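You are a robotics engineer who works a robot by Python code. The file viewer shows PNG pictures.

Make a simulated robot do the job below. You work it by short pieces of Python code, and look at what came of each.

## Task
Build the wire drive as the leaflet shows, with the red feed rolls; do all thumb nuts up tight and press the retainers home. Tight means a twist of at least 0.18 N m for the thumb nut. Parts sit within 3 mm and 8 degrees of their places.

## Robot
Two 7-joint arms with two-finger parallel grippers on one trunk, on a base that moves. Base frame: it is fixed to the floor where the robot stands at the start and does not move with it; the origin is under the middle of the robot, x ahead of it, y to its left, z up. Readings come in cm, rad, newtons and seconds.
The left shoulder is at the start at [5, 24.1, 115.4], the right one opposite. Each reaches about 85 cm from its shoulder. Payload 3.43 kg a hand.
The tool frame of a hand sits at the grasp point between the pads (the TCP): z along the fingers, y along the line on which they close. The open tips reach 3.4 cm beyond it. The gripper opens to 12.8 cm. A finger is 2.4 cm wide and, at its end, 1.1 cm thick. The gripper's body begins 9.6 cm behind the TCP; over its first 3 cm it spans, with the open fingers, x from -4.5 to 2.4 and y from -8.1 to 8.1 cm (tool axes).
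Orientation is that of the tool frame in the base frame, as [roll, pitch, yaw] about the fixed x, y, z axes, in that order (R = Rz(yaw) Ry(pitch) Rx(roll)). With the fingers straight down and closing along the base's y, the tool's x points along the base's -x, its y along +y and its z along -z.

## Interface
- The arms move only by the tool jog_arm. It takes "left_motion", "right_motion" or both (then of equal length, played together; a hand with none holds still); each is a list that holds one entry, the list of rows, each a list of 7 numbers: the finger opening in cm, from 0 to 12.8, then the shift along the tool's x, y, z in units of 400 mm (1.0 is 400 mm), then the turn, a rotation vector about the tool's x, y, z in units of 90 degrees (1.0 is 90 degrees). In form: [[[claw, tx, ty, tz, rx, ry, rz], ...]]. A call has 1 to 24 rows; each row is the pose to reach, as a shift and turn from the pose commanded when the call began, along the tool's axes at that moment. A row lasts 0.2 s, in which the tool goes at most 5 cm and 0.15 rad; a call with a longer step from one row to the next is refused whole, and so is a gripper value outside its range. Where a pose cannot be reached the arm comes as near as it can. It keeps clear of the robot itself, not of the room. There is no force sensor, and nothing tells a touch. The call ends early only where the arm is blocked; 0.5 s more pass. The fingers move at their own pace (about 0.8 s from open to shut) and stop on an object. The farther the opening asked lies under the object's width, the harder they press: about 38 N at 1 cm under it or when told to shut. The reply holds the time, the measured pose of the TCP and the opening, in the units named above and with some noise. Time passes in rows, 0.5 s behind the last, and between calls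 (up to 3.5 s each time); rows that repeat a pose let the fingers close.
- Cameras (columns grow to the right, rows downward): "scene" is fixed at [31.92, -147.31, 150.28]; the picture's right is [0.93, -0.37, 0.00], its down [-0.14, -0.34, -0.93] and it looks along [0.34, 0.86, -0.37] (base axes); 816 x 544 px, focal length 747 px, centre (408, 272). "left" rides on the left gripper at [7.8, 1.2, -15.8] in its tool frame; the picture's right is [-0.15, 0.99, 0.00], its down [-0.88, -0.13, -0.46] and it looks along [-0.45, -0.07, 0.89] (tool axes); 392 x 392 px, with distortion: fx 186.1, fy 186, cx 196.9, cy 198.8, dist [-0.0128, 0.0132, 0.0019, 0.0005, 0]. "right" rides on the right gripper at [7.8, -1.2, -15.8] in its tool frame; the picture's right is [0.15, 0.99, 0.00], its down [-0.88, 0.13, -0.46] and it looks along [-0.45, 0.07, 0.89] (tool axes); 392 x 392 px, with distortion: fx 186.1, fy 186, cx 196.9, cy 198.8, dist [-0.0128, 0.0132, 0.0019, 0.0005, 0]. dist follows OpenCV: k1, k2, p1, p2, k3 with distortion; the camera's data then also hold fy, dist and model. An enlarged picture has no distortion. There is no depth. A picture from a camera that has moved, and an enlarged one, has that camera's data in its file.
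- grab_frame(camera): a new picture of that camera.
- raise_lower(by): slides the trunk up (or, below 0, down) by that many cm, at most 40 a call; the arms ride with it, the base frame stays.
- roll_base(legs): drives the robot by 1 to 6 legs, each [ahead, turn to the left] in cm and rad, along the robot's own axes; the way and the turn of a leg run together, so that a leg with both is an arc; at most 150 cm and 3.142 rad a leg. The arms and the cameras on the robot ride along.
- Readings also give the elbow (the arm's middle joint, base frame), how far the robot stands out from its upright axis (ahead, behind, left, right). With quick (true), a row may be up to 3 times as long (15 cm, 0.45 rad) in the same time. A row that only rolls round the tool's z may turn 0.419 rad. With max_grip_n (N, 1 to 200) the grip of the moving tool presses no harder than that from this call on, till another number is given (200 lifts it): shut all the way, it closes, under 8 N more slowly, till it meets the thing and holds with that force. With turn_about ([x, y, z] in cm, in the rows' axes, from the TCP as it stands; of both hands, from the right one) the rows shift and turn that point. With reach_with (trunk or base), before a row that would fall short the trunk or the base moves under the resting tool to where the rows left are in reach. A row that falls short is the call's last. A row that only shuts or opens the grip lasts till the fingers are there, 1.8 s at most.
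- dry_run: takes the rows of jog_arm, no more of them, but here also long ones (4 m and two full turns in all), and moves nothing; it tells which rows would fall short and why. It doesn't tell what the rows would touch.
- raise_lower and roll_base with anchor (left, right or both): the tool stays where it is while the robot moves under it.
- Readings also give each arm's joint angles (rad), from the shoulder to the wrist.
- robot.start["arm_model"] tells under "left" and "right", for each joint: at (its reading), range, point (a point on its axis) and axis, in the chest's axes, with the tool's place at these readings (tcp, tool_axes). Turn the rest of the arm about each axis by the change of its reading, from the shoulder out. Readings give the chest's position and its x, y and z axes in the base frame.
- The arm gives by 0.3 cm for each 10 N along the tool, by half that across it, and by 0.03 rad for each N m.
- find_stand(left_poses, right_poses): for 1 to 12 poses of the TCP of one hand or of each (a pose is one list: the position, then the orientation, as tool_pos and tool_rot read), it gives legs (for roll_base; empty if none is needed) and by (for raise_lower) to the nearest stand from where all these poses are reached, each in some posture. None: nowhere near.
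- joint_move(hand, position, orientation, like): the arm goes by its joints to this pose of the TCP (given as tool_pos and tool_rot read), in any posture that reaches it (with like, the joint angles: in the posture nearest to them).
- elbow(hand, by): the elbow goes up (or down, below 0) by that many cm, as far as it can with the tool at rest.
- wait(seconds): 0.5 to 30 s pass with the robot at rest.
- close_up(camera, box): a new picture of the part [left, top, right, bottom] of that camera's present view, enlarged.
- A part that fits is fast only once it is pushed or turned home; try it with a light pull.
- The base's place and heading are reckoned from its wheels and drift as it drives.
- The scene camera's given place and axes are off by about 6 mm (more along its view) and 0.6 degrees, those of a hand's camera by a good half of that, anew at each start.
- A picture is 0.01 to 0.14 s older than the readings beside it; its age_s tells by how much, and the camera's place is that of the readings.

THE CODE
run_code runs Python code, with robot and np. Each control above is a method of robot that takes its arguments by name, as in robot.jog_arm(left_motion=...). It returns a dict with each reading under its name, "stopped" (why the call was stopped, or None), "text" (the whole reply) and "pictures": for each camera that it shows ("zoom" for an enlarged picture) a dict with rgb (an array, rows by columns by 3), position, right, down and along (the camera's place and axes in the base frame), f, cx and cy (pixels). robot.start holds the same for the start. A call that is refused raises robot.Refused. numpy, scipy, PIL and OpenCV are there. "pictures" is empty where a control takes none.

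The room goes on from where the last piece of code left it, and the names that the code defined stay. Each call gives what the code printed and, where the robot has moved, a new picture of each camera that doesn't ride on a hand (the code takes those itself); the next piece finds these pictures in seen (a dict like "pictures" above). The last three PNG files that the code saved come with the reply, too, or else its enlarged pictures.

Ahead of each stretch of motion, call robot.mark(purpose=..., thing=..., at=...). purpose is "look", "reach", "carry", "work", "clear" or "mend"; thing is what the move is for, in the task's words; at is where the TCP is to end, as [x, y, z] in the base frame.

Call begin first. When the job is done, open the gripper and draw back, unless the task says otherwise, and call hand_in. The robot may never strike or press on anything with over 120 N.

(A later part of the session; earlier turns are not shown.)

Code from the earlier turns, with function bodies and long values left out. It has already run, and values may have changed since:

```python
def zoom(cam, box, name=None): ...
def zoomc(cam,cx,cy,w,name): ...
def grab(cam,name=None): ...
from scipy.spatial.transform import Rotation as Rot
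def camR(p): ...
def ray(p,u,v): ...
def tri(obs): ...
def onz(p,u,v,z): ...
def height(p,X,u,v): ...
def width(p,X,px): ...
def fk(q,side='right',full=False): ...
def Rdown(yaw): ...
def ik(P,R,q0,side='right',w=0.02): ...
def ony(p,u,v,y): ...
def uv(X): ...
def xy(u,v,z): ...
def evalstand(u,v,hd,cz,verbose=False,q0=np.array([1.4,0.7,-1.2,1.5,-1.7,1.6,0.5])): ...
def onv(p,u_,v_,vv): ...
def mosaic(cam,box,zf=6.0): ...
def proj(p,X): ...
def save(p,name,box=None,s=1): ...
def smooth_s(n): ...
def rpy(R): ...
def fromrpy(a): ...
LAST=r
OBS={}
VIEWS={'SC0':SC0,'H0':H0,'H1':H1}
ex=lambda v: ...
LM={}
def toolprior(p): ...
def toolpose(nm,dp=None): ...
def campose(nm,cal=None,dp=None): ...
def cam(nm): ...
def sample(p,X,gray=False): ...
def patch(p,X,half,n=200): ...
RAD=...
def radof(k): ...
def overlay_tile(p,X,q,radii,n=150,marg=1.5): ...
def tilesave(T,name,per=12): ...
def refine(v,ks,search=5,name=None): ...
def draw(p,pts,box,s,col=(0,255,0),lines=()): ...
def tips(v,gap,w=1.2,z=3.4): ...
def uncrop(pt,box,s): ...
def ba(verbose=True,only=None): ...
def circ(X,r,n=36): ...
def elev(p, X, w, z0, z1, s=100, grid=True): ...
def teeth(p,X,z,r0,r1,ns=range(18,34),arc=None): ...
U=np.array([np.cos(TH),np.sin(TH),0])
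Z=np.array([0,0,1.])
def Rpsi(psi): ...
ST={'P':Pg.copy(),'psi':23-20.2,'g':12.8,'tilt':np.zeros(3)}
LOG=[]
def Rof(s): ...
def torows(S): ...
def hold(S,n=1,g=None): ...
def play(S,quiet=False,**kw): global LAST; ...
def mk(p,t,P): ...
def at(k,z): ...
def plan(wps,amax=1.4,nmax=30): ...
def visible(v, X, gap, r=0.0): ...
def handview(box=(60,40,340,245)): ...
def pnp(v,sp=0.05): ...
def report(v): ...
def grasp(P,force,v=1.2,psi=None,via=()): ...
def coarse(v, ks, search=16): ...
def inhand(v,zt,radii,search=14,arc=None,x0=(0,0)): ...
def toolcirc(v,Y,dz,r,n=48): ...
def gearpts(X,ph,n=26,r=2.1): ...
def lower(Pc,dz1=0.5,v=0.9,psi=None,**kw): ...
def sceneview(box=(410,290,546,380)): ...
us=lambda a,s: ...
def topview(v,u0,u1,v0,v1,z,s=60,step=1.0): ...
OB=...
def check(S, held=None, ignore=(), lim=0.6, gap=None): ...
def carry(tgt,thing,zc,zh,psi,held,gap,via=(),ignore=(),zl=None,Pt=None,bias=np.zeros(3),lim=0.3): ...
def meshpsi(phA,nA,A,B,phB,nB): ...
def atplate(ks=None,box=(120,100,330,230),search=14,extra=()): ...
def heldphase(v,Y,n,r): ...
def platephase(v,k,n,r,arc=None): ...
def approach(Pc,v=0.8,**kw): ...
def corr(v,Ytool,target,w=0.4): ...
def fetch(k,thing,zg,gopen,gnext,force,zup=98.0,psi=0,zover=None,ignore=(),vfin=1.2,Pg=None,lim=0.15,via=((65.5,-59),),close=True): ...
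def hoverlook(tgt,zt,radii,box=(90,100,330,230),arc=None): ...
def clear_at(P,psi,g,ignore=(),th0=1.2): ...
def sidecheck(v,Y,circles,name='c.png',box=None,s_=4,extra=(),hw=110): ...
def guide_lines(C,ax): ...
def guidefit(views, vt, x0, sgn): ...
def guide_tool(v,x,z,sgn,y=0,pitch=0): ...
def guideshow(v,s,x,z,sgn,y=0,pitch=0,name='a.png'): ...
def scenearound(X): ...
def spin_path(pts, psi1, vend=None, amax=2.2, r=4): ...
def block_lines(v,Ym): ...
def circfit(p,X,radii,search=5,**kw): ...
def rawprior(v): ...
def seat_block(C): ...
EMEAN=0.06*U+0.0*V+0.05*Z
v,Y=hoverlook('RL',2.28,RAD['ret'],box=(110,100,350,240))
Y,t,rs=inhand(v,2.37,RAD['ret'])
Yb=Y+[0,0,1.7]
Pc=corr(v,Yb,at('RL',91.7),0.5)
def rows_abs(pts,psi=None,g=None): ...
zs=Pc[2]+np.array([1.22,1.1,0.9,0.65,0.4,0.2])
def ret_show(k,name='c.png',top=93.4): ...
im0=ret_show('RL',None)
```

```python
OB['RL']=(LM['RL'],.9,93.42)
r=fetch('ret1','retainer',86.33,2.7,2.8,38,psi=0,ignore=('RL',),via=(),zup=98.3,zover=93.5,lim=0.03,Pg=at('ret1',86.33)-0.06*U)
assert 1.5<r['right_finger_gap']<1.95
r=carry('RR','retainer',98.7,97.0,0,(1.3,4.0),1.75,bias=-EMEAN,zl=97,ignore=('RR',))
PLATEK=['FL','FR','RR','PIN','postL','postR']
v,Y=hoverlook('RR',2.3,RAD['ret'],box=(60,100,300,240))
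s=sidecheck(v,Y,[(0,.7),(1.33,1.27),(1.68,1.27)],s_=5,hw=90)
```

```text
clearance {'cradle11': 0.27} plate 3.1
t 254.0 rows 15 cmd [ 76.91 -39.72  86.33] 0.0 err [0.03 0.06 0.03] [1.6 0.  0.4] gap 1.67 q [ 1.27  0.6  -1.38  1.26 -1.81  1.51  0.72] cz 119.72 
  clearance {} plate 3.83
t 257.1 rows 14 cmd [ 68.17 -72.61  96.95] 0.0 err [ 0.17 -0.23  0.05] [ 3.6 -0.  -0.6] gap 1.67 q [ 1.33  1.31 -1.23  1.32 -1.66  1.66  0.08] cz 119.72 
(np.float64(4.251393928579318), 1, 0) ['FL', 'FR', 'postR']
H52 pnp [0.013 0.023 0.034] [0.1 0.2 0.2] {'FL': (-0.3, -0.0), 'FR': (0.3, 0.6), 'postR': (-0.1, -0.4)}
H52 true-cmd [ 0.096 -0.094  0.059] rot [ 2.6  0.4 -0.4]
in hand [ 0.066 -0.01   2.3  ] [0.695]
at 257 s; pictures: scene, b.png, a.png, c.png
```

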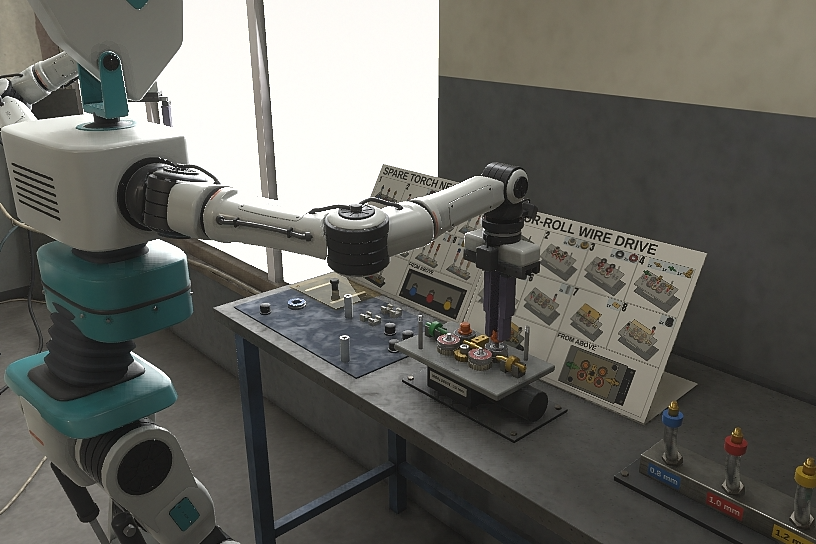

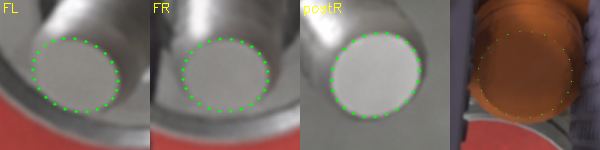

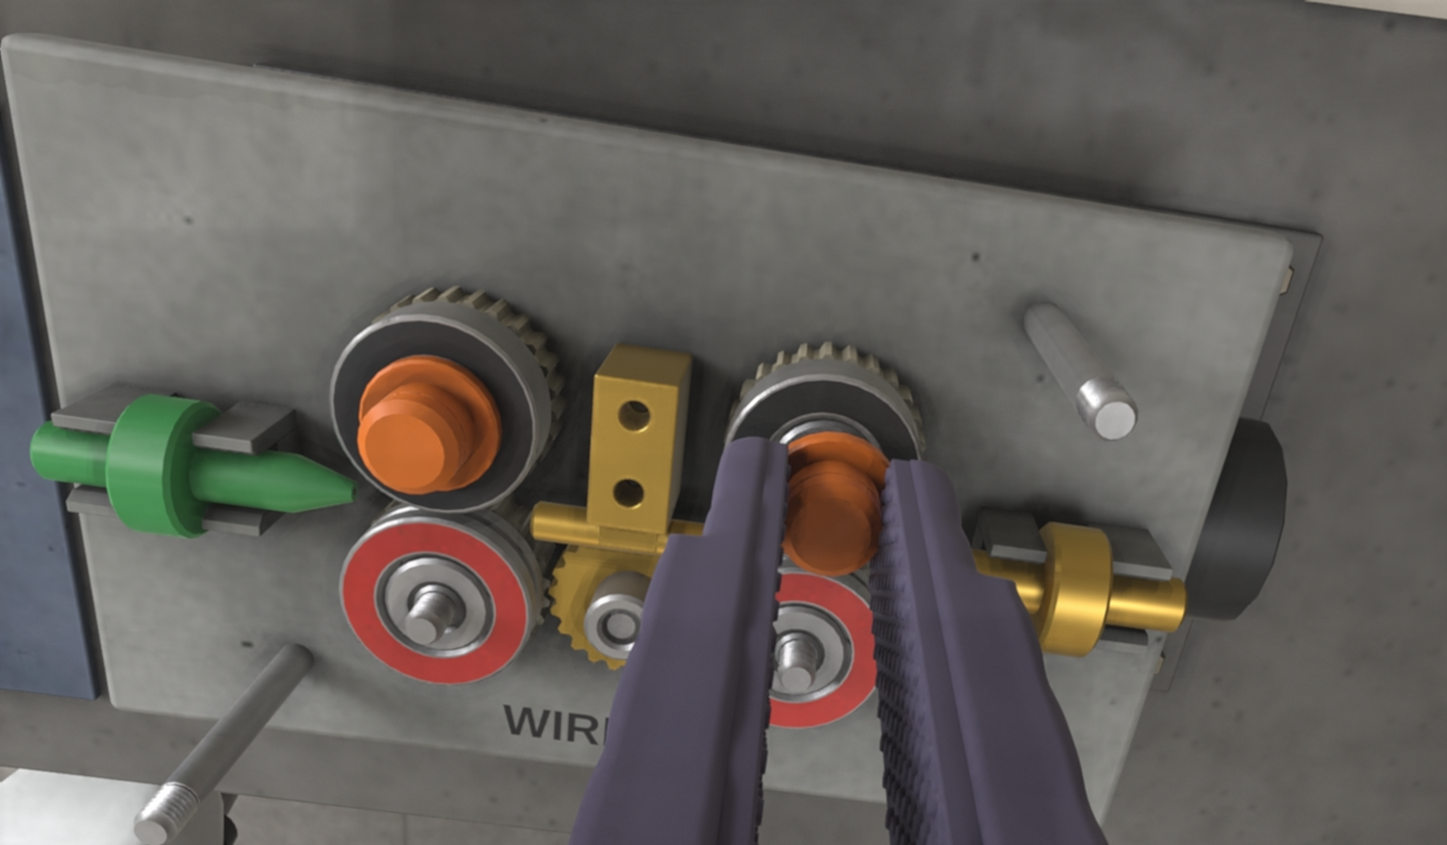

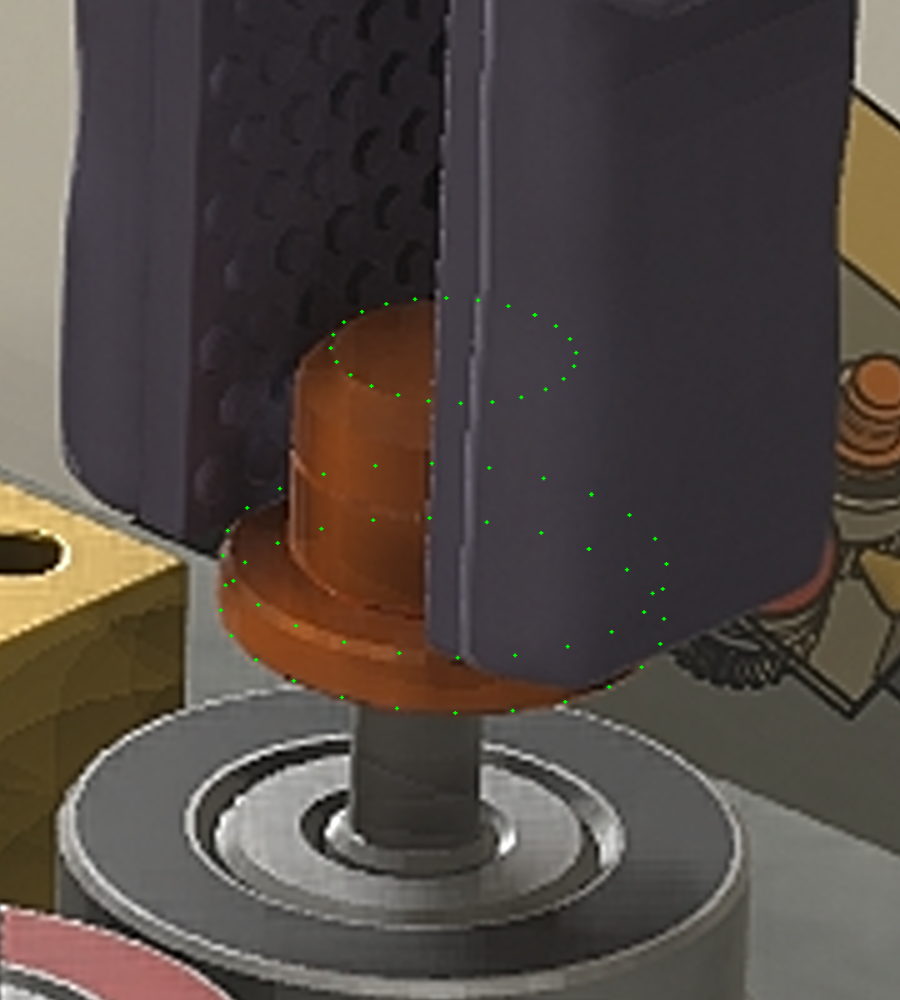

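```python
Yb=Y+[0,0,1.7];Pc=corr(v,Yb,at('RR',91.7),0.5);print(uv(Pc));mk('work','retainer',Pc)
r=play(rows_abs([np.r_[Pc[:2],z] for z in Pc[2]+np.array([1.24,1.12,0.9,0.65,0.45])]))
assert LOG[-1][1][2]<0.3
r=play(rows_abs([np.r_[Pc[:2],z] for z in Pc[2]+np.array([0.15,-0.2,-0.5,-0.75,-0.85,-0.85])]))
im0=ret_show('RR',None)
r=play(rows_abs([np.r_[Pc[:2],z] for z in Pc[2]+np.array([-0.4,0,0.18,0.25])]))
save(np.hstack([im0,ret_show('RR',None)]),'c.png')
```

```text
[ 68.092 -72.587  95.645]
t 258.3 rows 5 cmd [ 68.09 -72.59  96.1 ] 0.0 err [ 0.07 -0.    0.31] [ 2.6 -2.  -0.6] gap 1.67 q [ 1.31  1.32 -1.23  1.34 -1.65  1.64  0.08] cz 119.73 
Traceback (most recent call last):
  File "code73", line 4, in <module>
    assert LOG[-1][1][2]<0.3
           ^^^^^^^^^^^^^^^^^
AssertionError
at 258 s; pictures: scene
```

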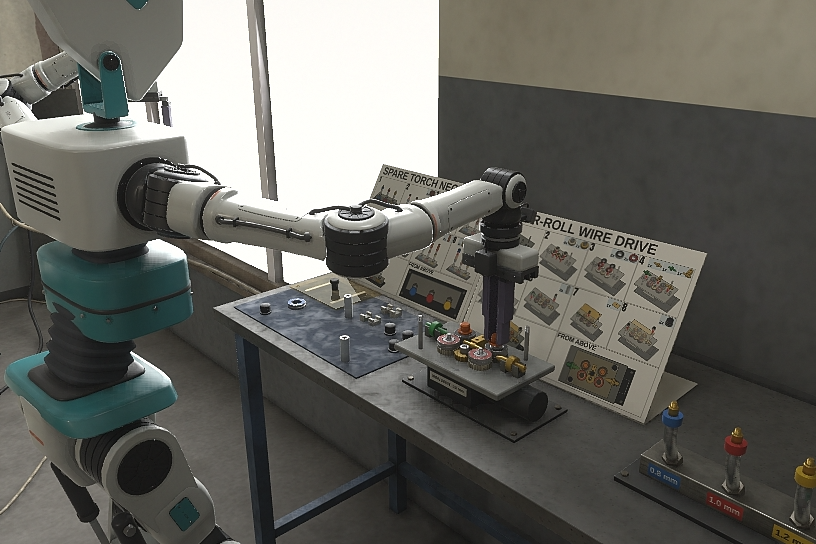

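```python
ret_show('RR',top=94.1);
```

```text
at 258 s; pictures: c.png
```

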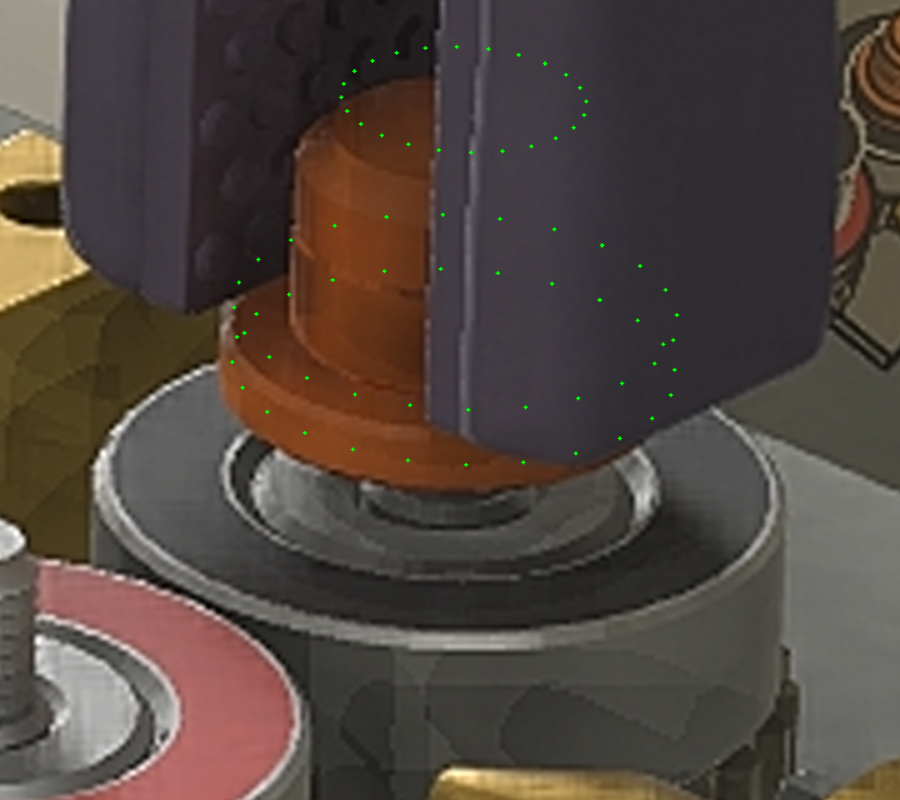

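```python
r=play(rows_abs([np.r_[Pc[:2],z] for z in Pc[2]+np.array([0.15,-0.2,-0.5,-0.75,-0.85,-0.85])]))
im0=ret_show('RR',None)
r=play(rows_abs([np.r_[Pc[:2],z] for z in Pc[2]+np.array([-0.4,0,0.18,0.25])]))
save(np.hstack([im0,ret_show('RR',None)]),'c.png')
```

```text
t 259.6 rows 6 cmd [ 68.09 -72.59  94.8 ] 0.0 err [ 0.15 -0.12  0.77] [-1.6 -7.   0.4] gap 1.67 q [ 1.29  1.32 -1.23  1.33 -1.65  1.62  0.08] cz 119.71 
t 260.6 rows 4 cmd [ 68.09 -72.59  95.9 ] 0.0 err [ 0.16 -0.12 -0.32] [ 0.6 -1.   1.4] gap 1.67 q [ 1.3   1.32 -1.23  1.34 -1.66  1.63  0.08] cz 119.64
at 261 s; pictures: scene, c.png
```

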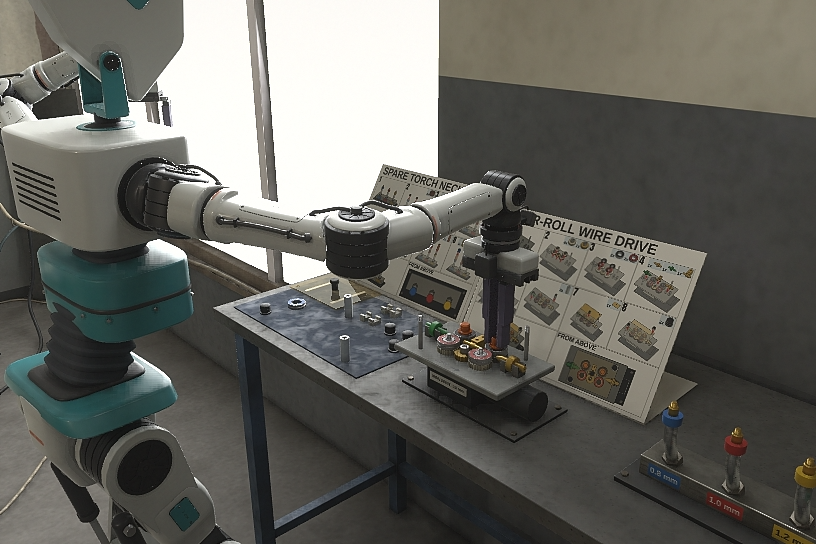

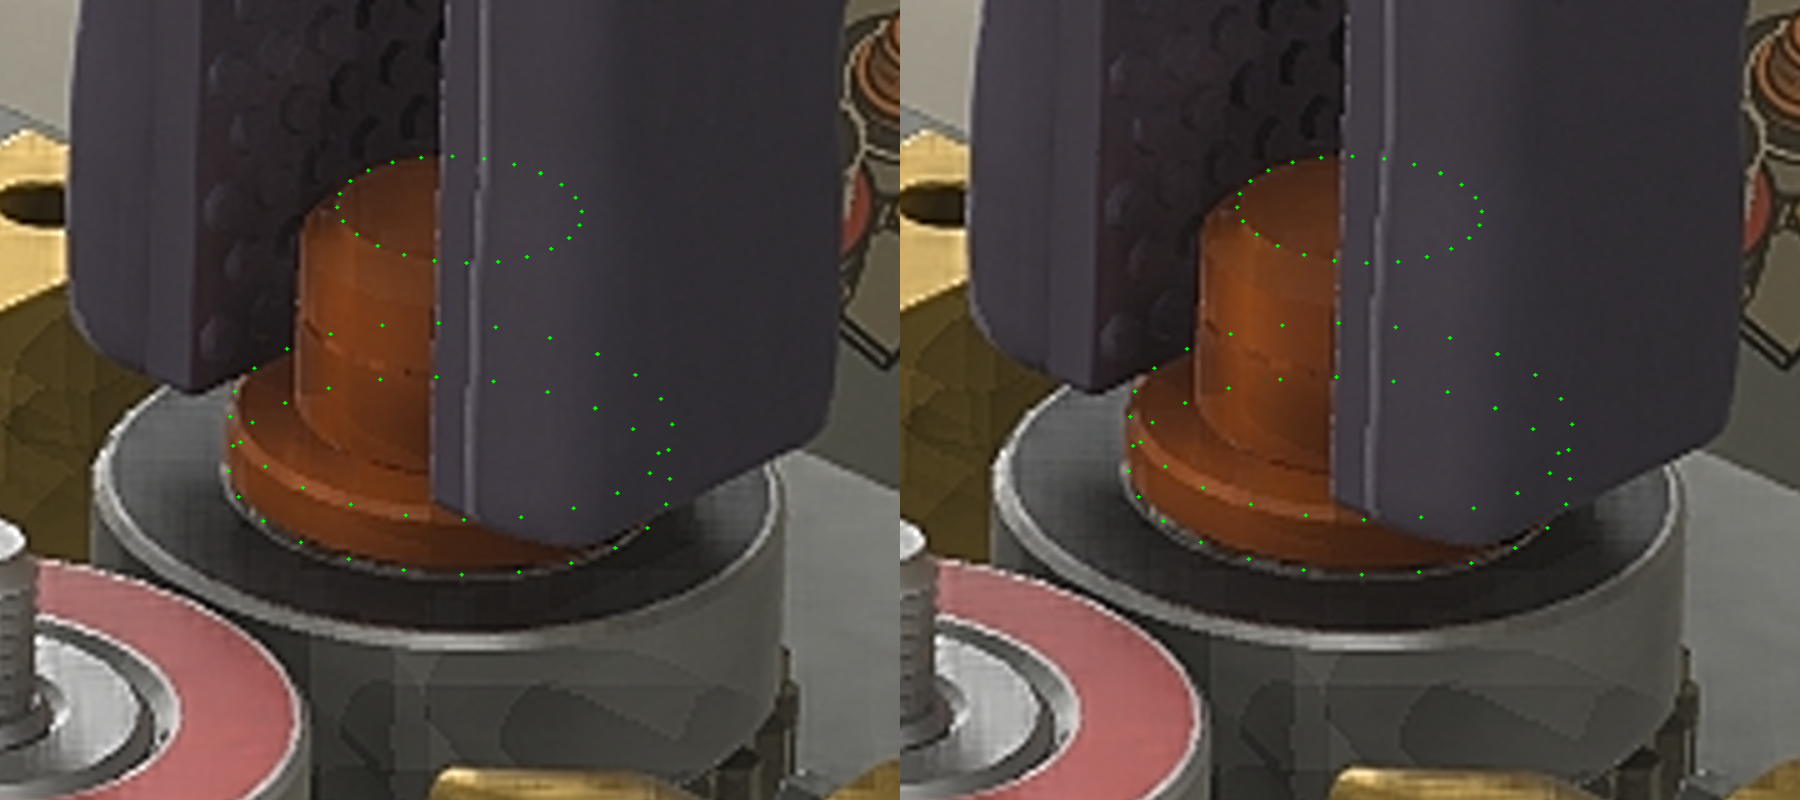

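```python
OB['RR']=(LM['RR'],.9,93.42)
save(np.hstack([elev(cam('SC0'),LM[k],1.6,81.2,85.2,200) for k in ('nut1','nut0')]),'b.png')
def boost(im,g=2.2): return (255*(np.clip(im.astype(float)/255*g,0,1))**0.9).astype(np.uint8)
save(boost(np.hstack([patch(cam(n),LM[k],1.7,400) for n,k in (('H2','nut1'),('H2','nut2'),('H2','nut3'),('H1','nut0'))])),'a.png')
def dry(S,**kw):
    try: return robot.dry_run(right_motion=[torows(S)],**kw)['text']
    except robot.Refused as e: return 'refused '+str(e)
Pn=at('FL',96.6)
print(dry(np.array([np.r_[Pn+2*Z,0,3,0,0,0]]+[np.r_[Pn,a,3,0,0,0] for a in (60,120,150,165,175,185,120,60,0,-60,-100,-120,-130,-140,-146)])))
print(LAST['text'])
```

```text
right hand would fall short: row 7, 8 (row 7: joint 6, 7 at its end (1 is at the shoulder); short by 0.2 cm and 0.332 rad; another posture of the arm reaches the last pose; with reach_with the robot looks for a place from which the rows are in reach)
t: 260.6
left_tool_pos: [37.8, 34.38, 116.88]
left_tool_rot: [-3.141, 0.0, -1.849]
left_finger_gap: 12.82
left_joint angles: [2.702, 1.358, -2.072, 2.028, -1.086, 2.014, -1.56]
left_elbow: [11.4, 40.37, 126.67]
right_tool_pos: [89.16, -44.67, 95.58]
right_tool_rot: [-3.141, -0.001, 0.354]
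right_finger_gap: 1.67
right_joint angles: [1.297, 1.319, -1.229, 1.339, -1.655, 1.627, 0.082]
right_elbow: [60.78, -55.48, 117.72]
right joints allow a turn about the tool's z of: [2.793, -2.967]
trunk travel left (down, up): [-37.0, 3.1]
robot x, y, heading: [25.39, -12.51, 0.43]
stands out: [54.5, 28.0, 60.6, 62.2]
chest position: [25.62, -12.69, 119.64]
chest axes: [[0.9085, 0.4179, -0.0006], [-0.4179, 0.9085, 0.0006], [0.0008, -0.0003, 1.0]]
at 261 s; pictures: scene, b.png, a.png
```

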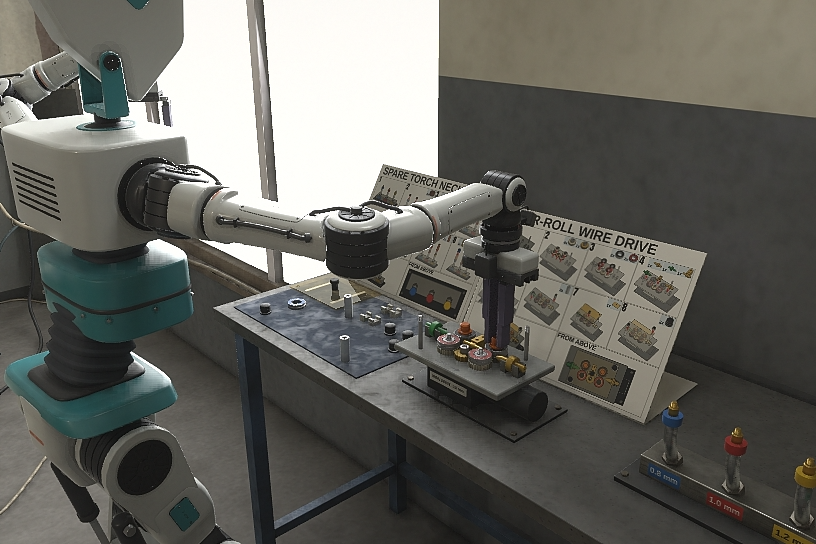

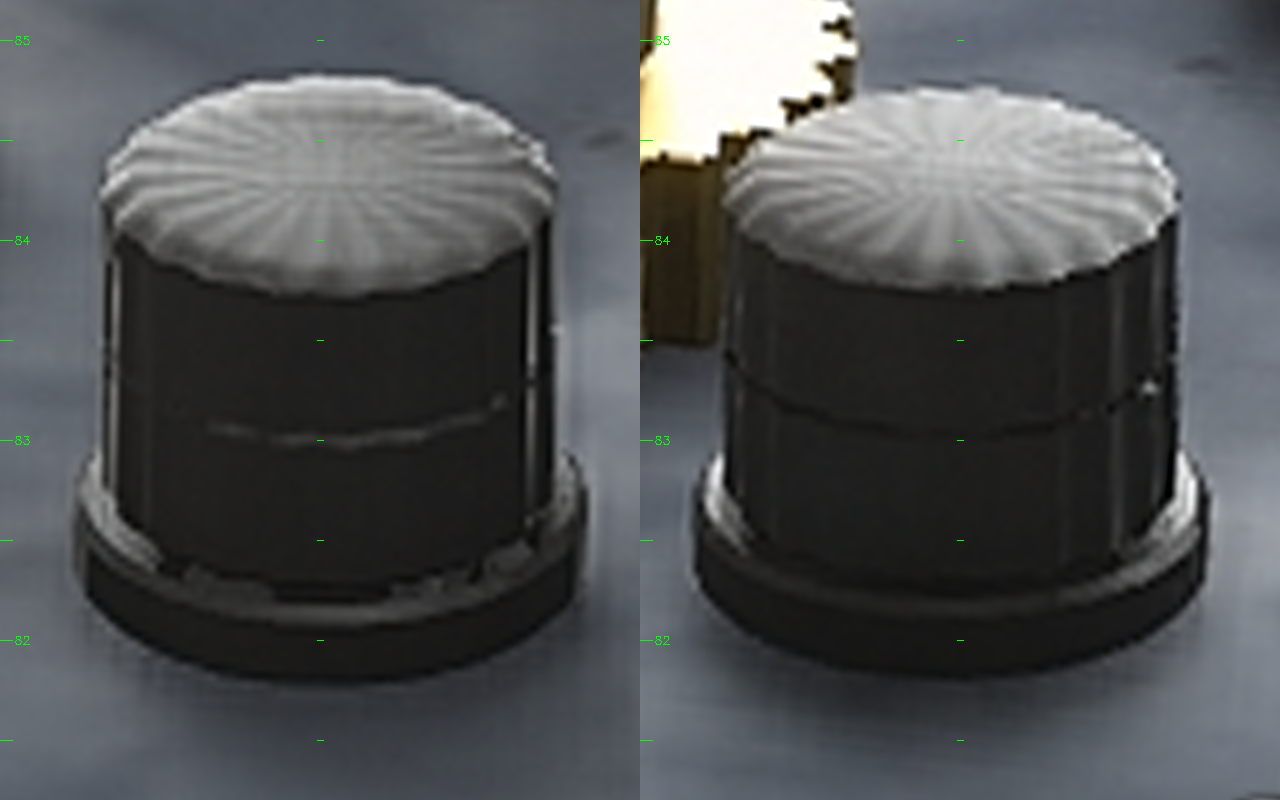

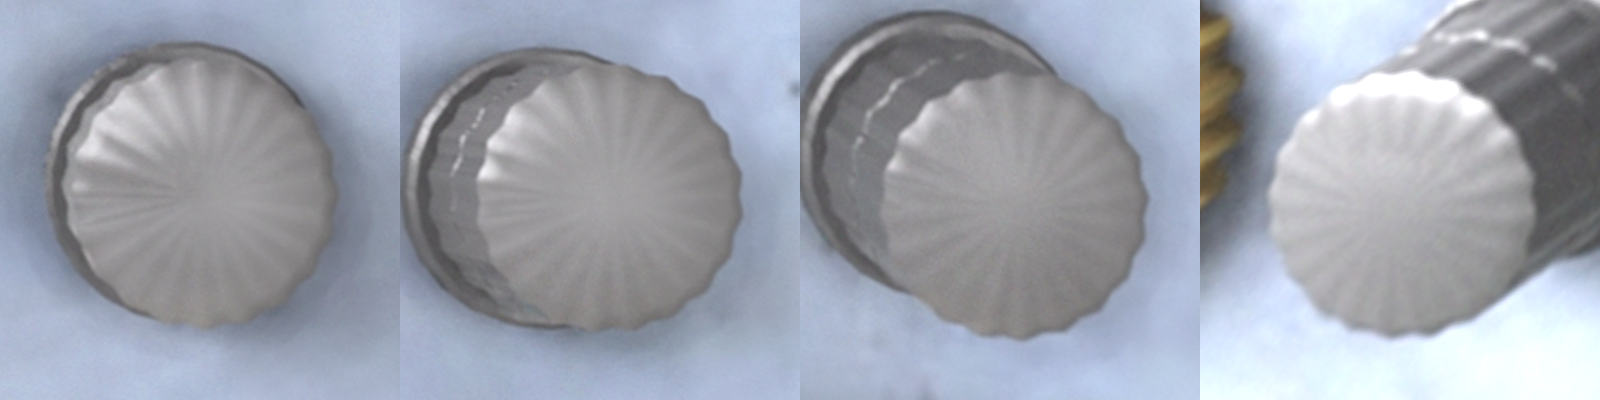

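```python
RAD['nut']=(1.12,)
for k,vs in dict(nut0=('H1','H0'),nut1=('H1','H2','H3','H0'),nut2=('H1','H2','H3','H0'),nut3=('H1','H2','H3','H0')).items():
    X=at(k,84.28);ob=[]
    for n in vs:
        q_,rs,sc_=circfit(cam(n),X,(1.12,),5,rtol=0.02);ob.append((cam(n),*q_))
    pts=np.array([onz(*o,84.28) for o in ob]);Xt,e=tri(ob);print(k,uv(Xt).round(2),e.round(2),[uv(a)[:2].round(2).tolist() for a in pts]);LM[k]=pts.mean(0)
def torows(S):
    R0=ex(ST['tilt'])@Rpsi(ST['psi']);out=[]
    for s in S:
        if np.allclose(s[5:8],ST['tilt']): rv=np.array([0,0,-(s[3]-ST['psi'])/90.])
        else: rv=Rot.from_matrix(R0.T@Rof(s)).as_rotvec()/(np.pi/2)
        out.append([float(np.clip(s[4],0,12.8))]+[float(a) for a in R0.T@(s[:3]-ST['P'])/40]+[float(a) for a in rv])
    return out
print(dry(np.array([np.r_[Pn+2*Z,0,3,0,0,0]]+[np.r_[Pn,a,3,0,0,0] for a in (60,120,150,165,175,182,120,60,0,-60,-100,-120,-130,-140)])))
Pn=at('FR',96.6)
print(dry(np.array([np.r_[Pn+2*Z,0,3,0,0,0]]+[np.r_[Pn,a,3,0,0,0] for a in (60,120,150,160,168,120,60,0,-60,-100,-120,-130,-140,-152)])))
```

```text
nut0 [ 57.06 -14.49  84.21] [0.01 0.01] [[57.1, -14.56], [57.05, -14.52]]
nut1 [ 70.55 -41.34  84.19] [0.02 0.04 0.04 0.04] [[70.56, -41.31], [70.58, -41.3], [70.52, -41.39], [70.51, -41.39]]
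nut2 [ 70.85 -46.6   84.26] [0.01 0.01 0.01 0.01] [[70.85, -46.6], [70.86, -46.59], [70.84, -46.61], [70.83, -46.59]]
nut3 [ 66.12 -47.84  84.25] [0.01 0.01 0.01 0.01] [[66.12, -47.83], [66.14, -47.82], [66.12, -47.85], [66.1, -47.84]]
every row is in reach
every row is in reach
at 261 s; pictures: scene
```

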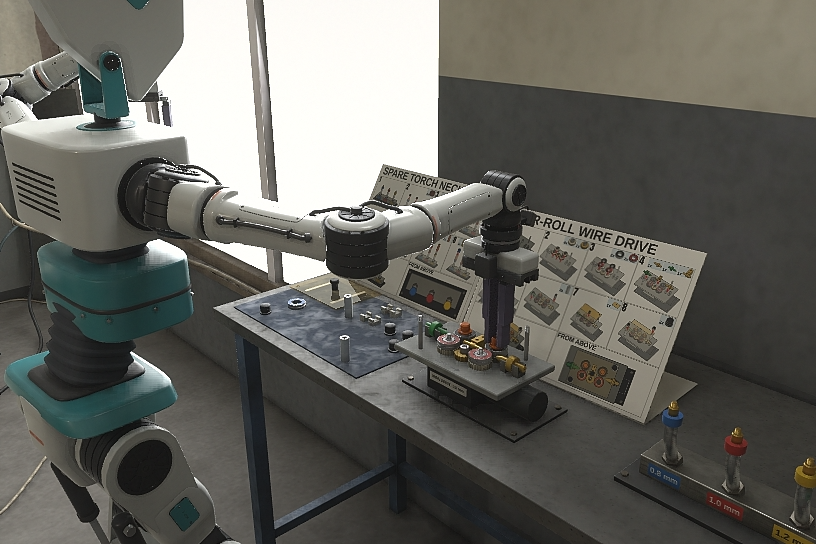

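```python
for k in ('nut0','nut1','nut2','nut3'): LM[k][2]=84.25;OB[k]=(LM[k],1.3,84.3)
r=fetch('nut3','thumb nut',86.42,2.7,3.2,20,psi=90,ignore=('RR',),via=((67.5,-59),),zup=98.3,zover=94.5,lim=0.03,Pg=at('nut3',86.42)-0.07*U)
assert 2.0<r['right_finger_gap']<2.35
r=carry('FR','thumb nut',98.8,97.05,165,(1.3,4.1),2.2,via=[(66.3,-57),(65,-68)],bias=-EMEAN,zl=96,ignore=('FR',))
LM['ret8']=at('RL',93.4);LM['ret9']=at('RR',93.4);PLATEK=['FL','PIN','postL','postR','ret8','ret9']
v,Y=hoverlook('FR',2.2,RAD['nut'],box=(80,90,330,245))
s=sidecheck(v,Y,[(0,1.13),(1.55,1.28),(1.88,1.28)],s_=5,hw=90)
```

```text
clearance {} plate 3.16
t 266.4 rows 21 cmd [ 66.05 -47.83  86.42] 90.0 err [ 0.03 -0.06  0.07] [-1.   1.6  4.6] gap 2.23 q [ 1.18  1.03 -1.38  1.8  -1.8   1.47 -0.74] cz 119.9 
  clearance {} plate 3.7
t 270.7 rows 20 cmd [ 64.07 -72.63  97.  ] 165.0 err [ 0.18  0.04 -0.08] [2.8 0.3 1.8] gap 2.23 q [ 1.24  1.45 -1.18  1.51 -1.61  1.63 -2.75] cz 119.9 
(np.float64(4.8607083805104345), -3, 1) ['FL', 'PIN', 'ret8', 'ret9']
H57 pnp [-0.019  0.06  -0.025] [ 0.   0.2 -0. ] {'FL': (1.0, 0.8), 'PIN': (-0.2, 0.1), 'ret8': (-0.3, -0.8), 'ret9': (0.1, -0.0)}
H57 true-cmd [ 0.071  0.078 -0.065] rot [2.2 0.1 0.9]
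in hand [0.049 0.001 2.2  ] [1.12]
at 271 s; pictures: scene, b.png, a.png, c.png
```

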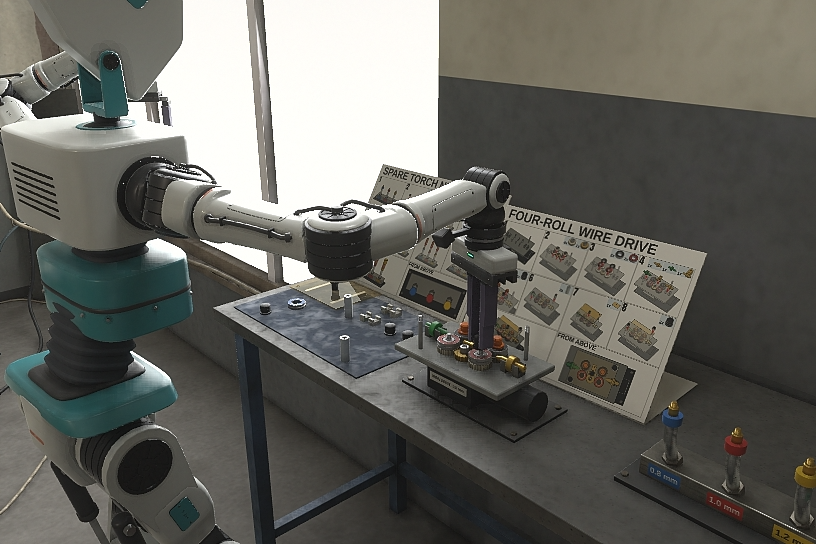

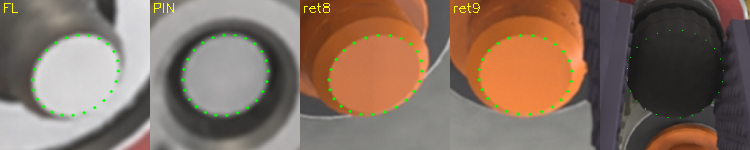

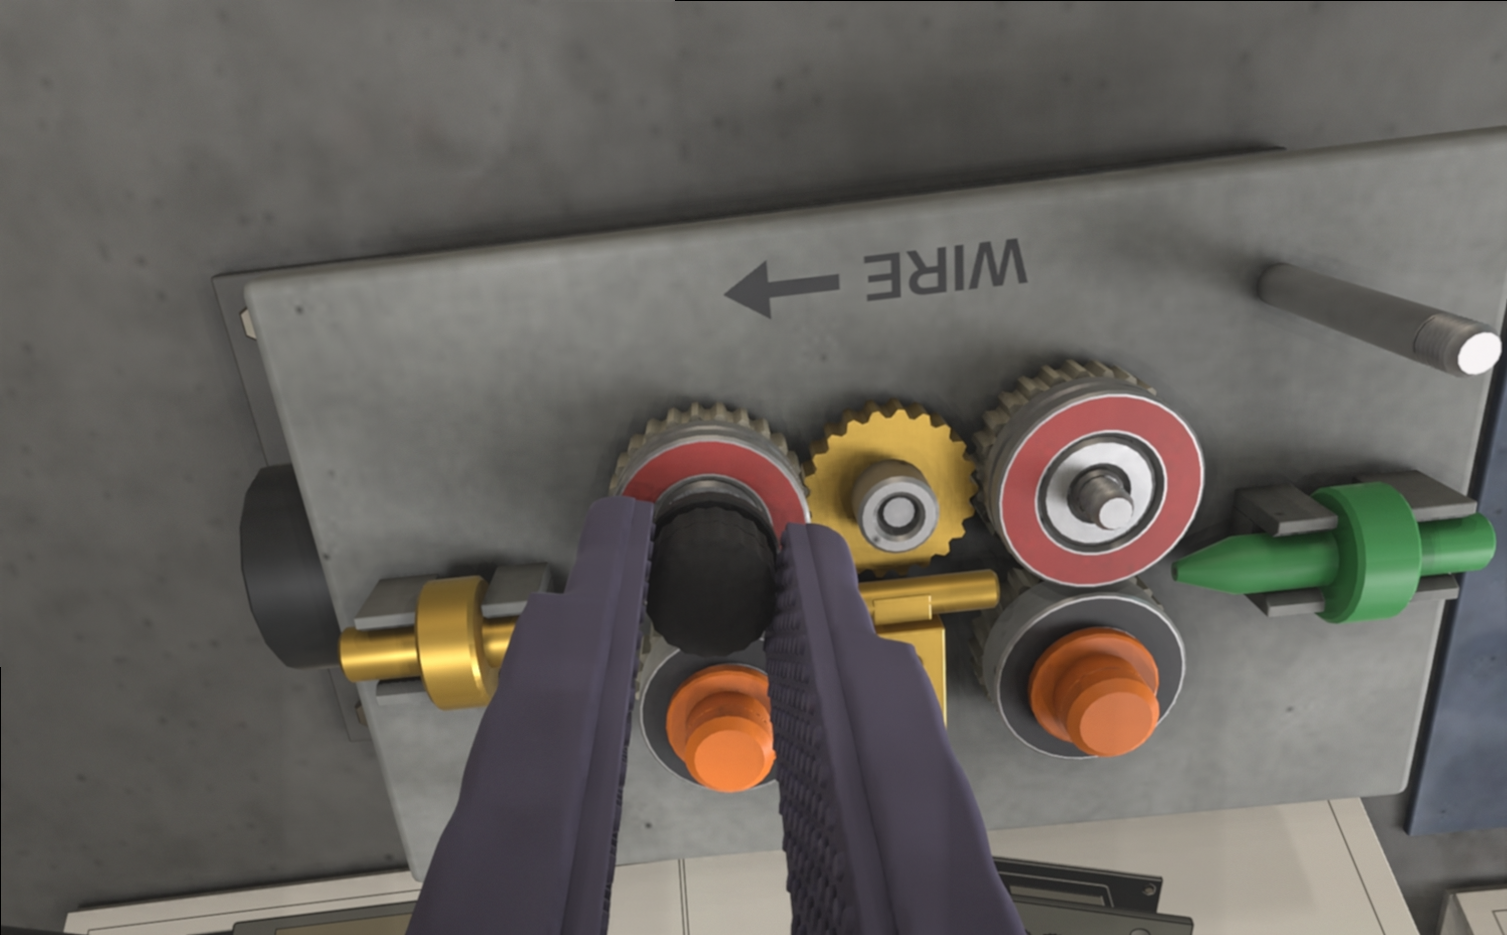

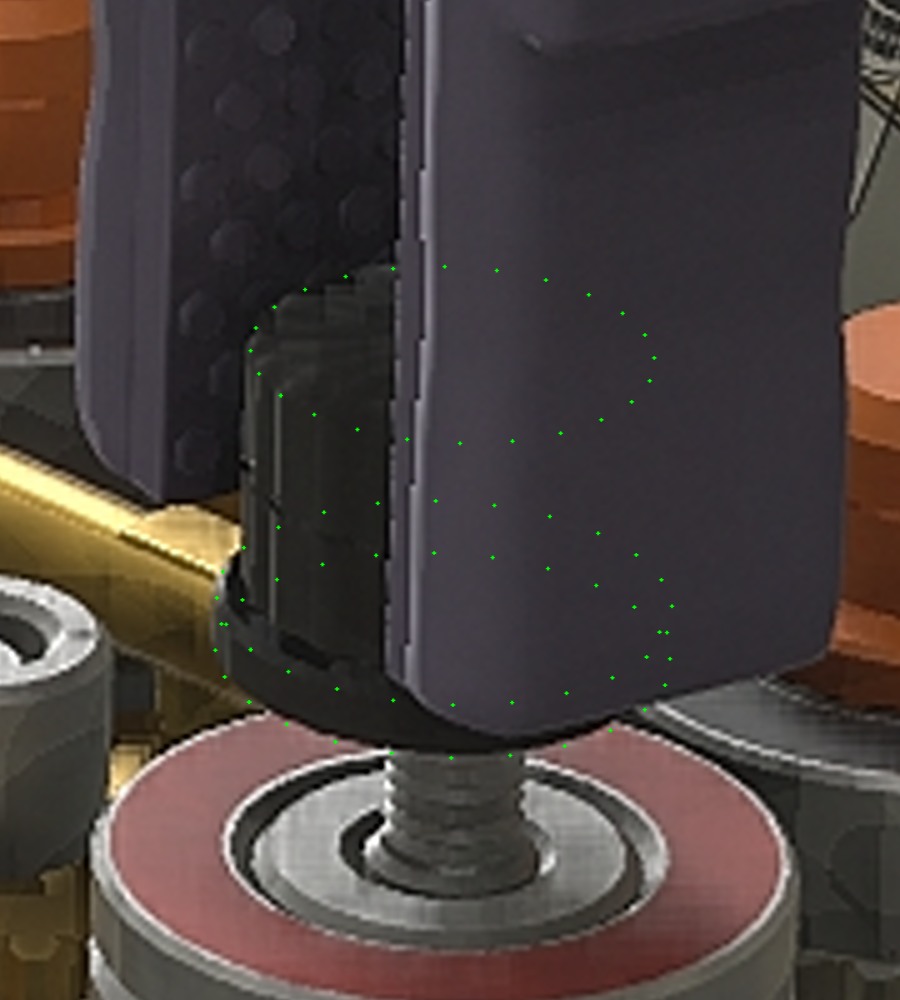

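```python
Y[2]=2.18;Yb=Y+[0,0,1.88];Pc=corr(v,Yb,at('FR',92.7),0.6);print(uv(Pc));mk('work','thumb nut',Pc-1.0*Z)
r=play(rows_abs([np.r_[Pc[:2],z] for z in Pc[2]+np.array([0.18,0.08,-0.1,-0.3,-0.5])]))
def nut_show(k,zb,name='c.png'):
    s=scenearound(at(k,zb+0.9));p=cam(s);q=proj(p,at(k,LM[k][2]));im=draw(p,list(circ(at(k,zb+1.88),1.13,24))+list(circ(at(k,zb),1.28,24)),[q[0]-80,q[1]-80,q[0]+80,q[1]+80],5);im=boost(im,1.6)
    if name: save(im,name)
    return im
def truez(ks=None,box=(80,90,330,245)):
    v=handview(box);rawprior(v);gap=VIEWS[v]['gap'];ks=[k for k in PLATEK if visible(v,LM[k],gap,max(radof(k)))]
    coarse(v,ks,12);refine(v,ks,search=3);pnp(v,0.08);OBS.pop(v);report(v);return v
v2=truez();P,R=toolpose(v2);print('nut bottom',uv(P+R@Yb));nut_show('FR',(P+R@Yb)[2]);
```

```text
[ 64.116 -72.698  96.779]
t 272.0 rows 5 cmd [ 64.12 -72.7   96.28] 165.0 err [ 0.02  0.01 -0.01] [ 2.5 -0.7  1.8] gap 2.23 q [ 1.23  1.45 -1.19  1.51 -1.61  1.61 -2.76] cz 119.9 
H59 pnp [0.071 0.064 0.009] [ 0.   0.1 -0.1] {'FL': (0.9, 0.9), 'PIN': (-0.3, 0.1), 'ret8': (-0.2, -0.6)}
H59 true-cmd [0.091 0.075 0.   ] rot [2.2 0.7 0.5]
nut bottom [ 64.157 -72.601  92.219]
at 272 s; pictures: scene, c.png
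```

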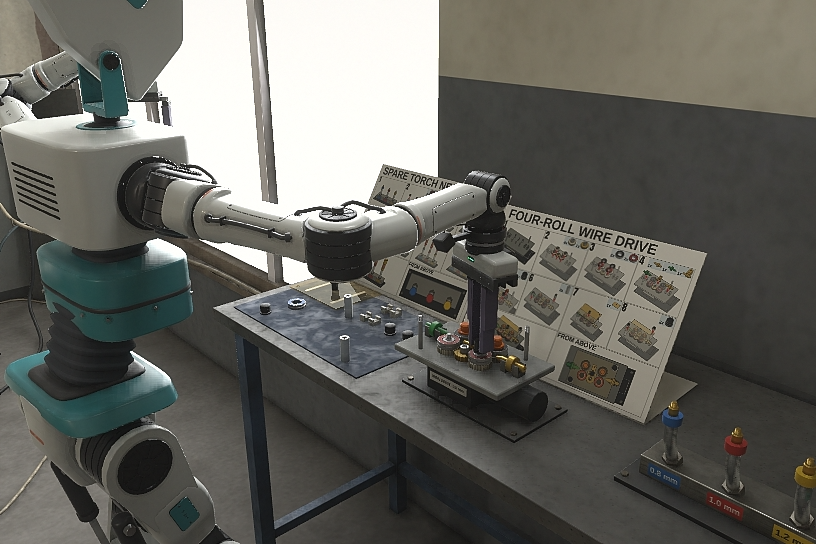

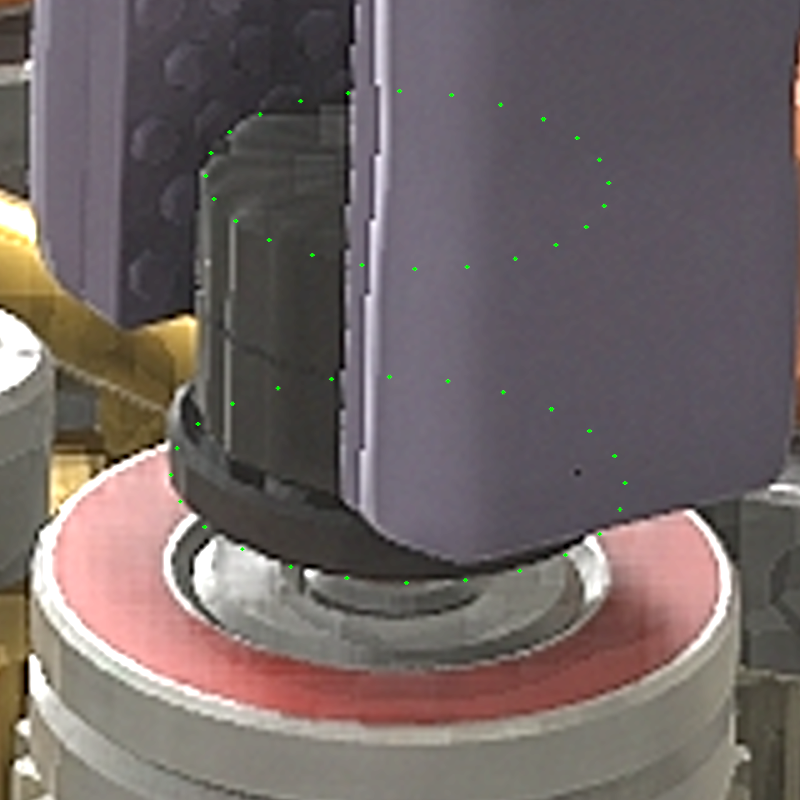

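```python
r=play(rows_abs([ST['P']-0.18*Z,ST['P']-0.35*Z]))
v2=truez();P,R=toolpose(v2);print('nut bottom',uv(P+R@Yb));nut_show('FR',(P+R@Yb)[2]);
```

```text
t 272.7 rows 2 cmd [ 64.12 -72.7   95.93] 165.0 err [0.01 0.01 0.33] [3.7 0.  0.8] gap 2.23 q [ 1.23  1.45 -1.19  1.51 -1.61  1.61 -2.76] cz 119.78 
H61 pnp [0.068 0.052 0.04 ] [ 0.1  0.  -0.1] {'FL': (0.6, 0.8), 'PIN': (-0.4, -0.1), 'ret8': (-0.0, -0.3)}
H61 true-cmd [0.079 0.067 0.371] rot [ 3.  -1.   0.8]
nut bottom [ 64.152 -72.605  92.24 ]
at 273 s; pictures: scene, c.png
```

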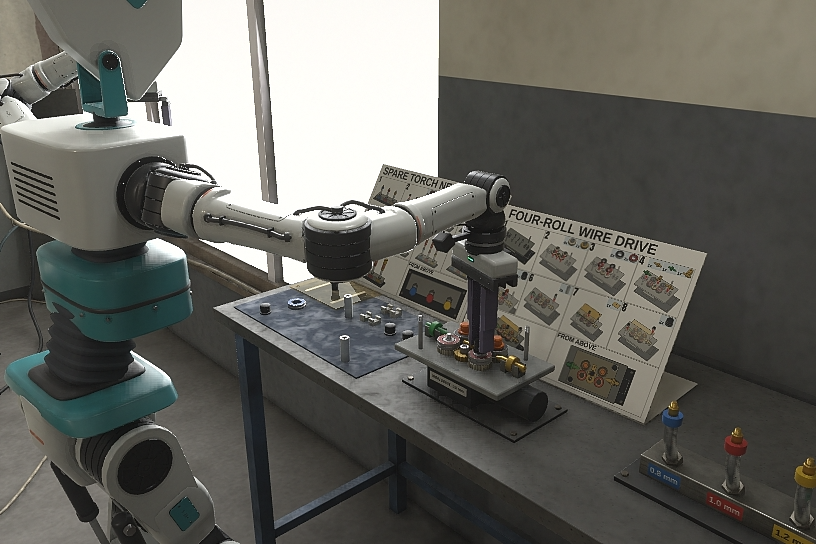

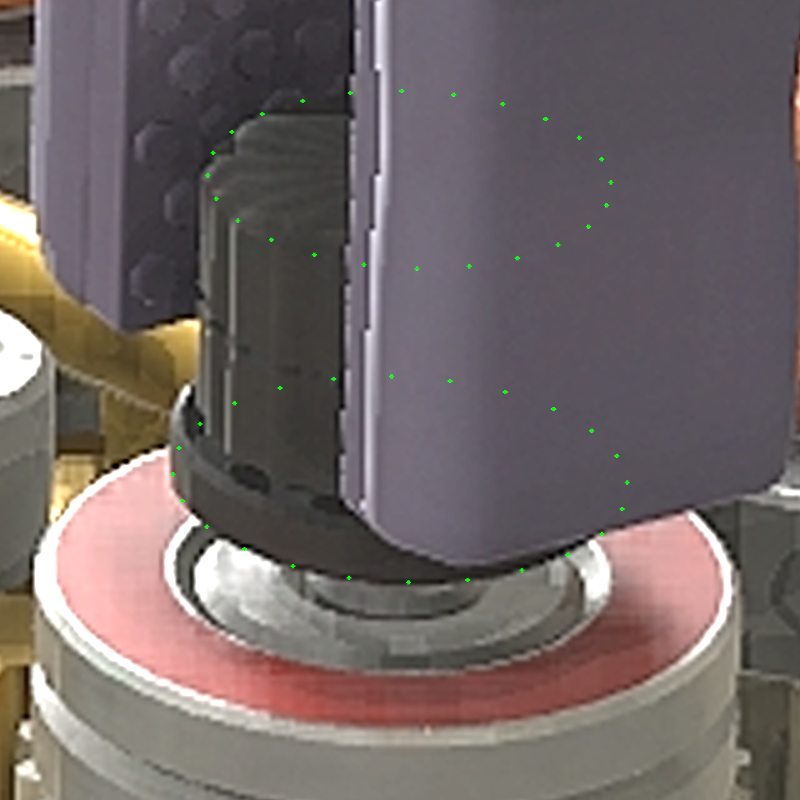

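```python
def roll_rows(psi1,P=None,g=None,step=23.0):
    # a first short row that may carry a shift, then pure rolls with a gentle end
    d=psi1-ST['psi'];sg=np.sign(d);a=abs(d);P=ST['P'] if P is None else P
    head=[8.0,17.0];tail=[15.0,7.0];mid=a-sum(head)-sum(tail)
    if mid>0: n=int(np.ceil(mid/step));st=head+[mid/n]*n+tail
    else: n=int(np.ceil(a/8.0));st=[a/n]*n
    return np.array([np.r_[P,ST['psi']+sg*c,ST['g'] if g is None else g,ST['tilt']] for c in np.cumsum(st)])
Pax=np.r_[xy(64.07,-72.69,0)[:2],ST['P'][2]]
S=roll_rows(-150,Pax);print(len(S));r=play(S)
v2=truez();P,R=toolpose(v2);print('nut bottom',uv(P+R@Yb));print(inhand(v2,2.18,RAD['nut'])[0]);nut_show('FR',(P+R@Yb)[2]);save(boost(VIEWS[v2]['rgb'],1.5),'a.png')
```

```text
16
t 276.4 rows 16 cmd [ 64.07 -72.69  95.93] -150.0 err [0.18 0.06 0.24] [ 0.1 -3.4  7.4] gap 2.23 q [ 1.26  1.46 -1.23  1.51 -1.61  1.6   2.74] cz 119.83 
H63 pnp [-0.079  0.037  0.029] [-0.  -0.1  0.3] {'postL': (0.2, -0.2), 'postR': (-0.0, 0.1)}
H63 true-cmd [0.103 0.093 0.27 ] rot [ 0.5 -4.1  7.5]
nut bottom [ 64.147 -72.619  92.139]
[0.052 0.002 2.18 ]
at 276 s; pictures: scene, c.png, a.png
```

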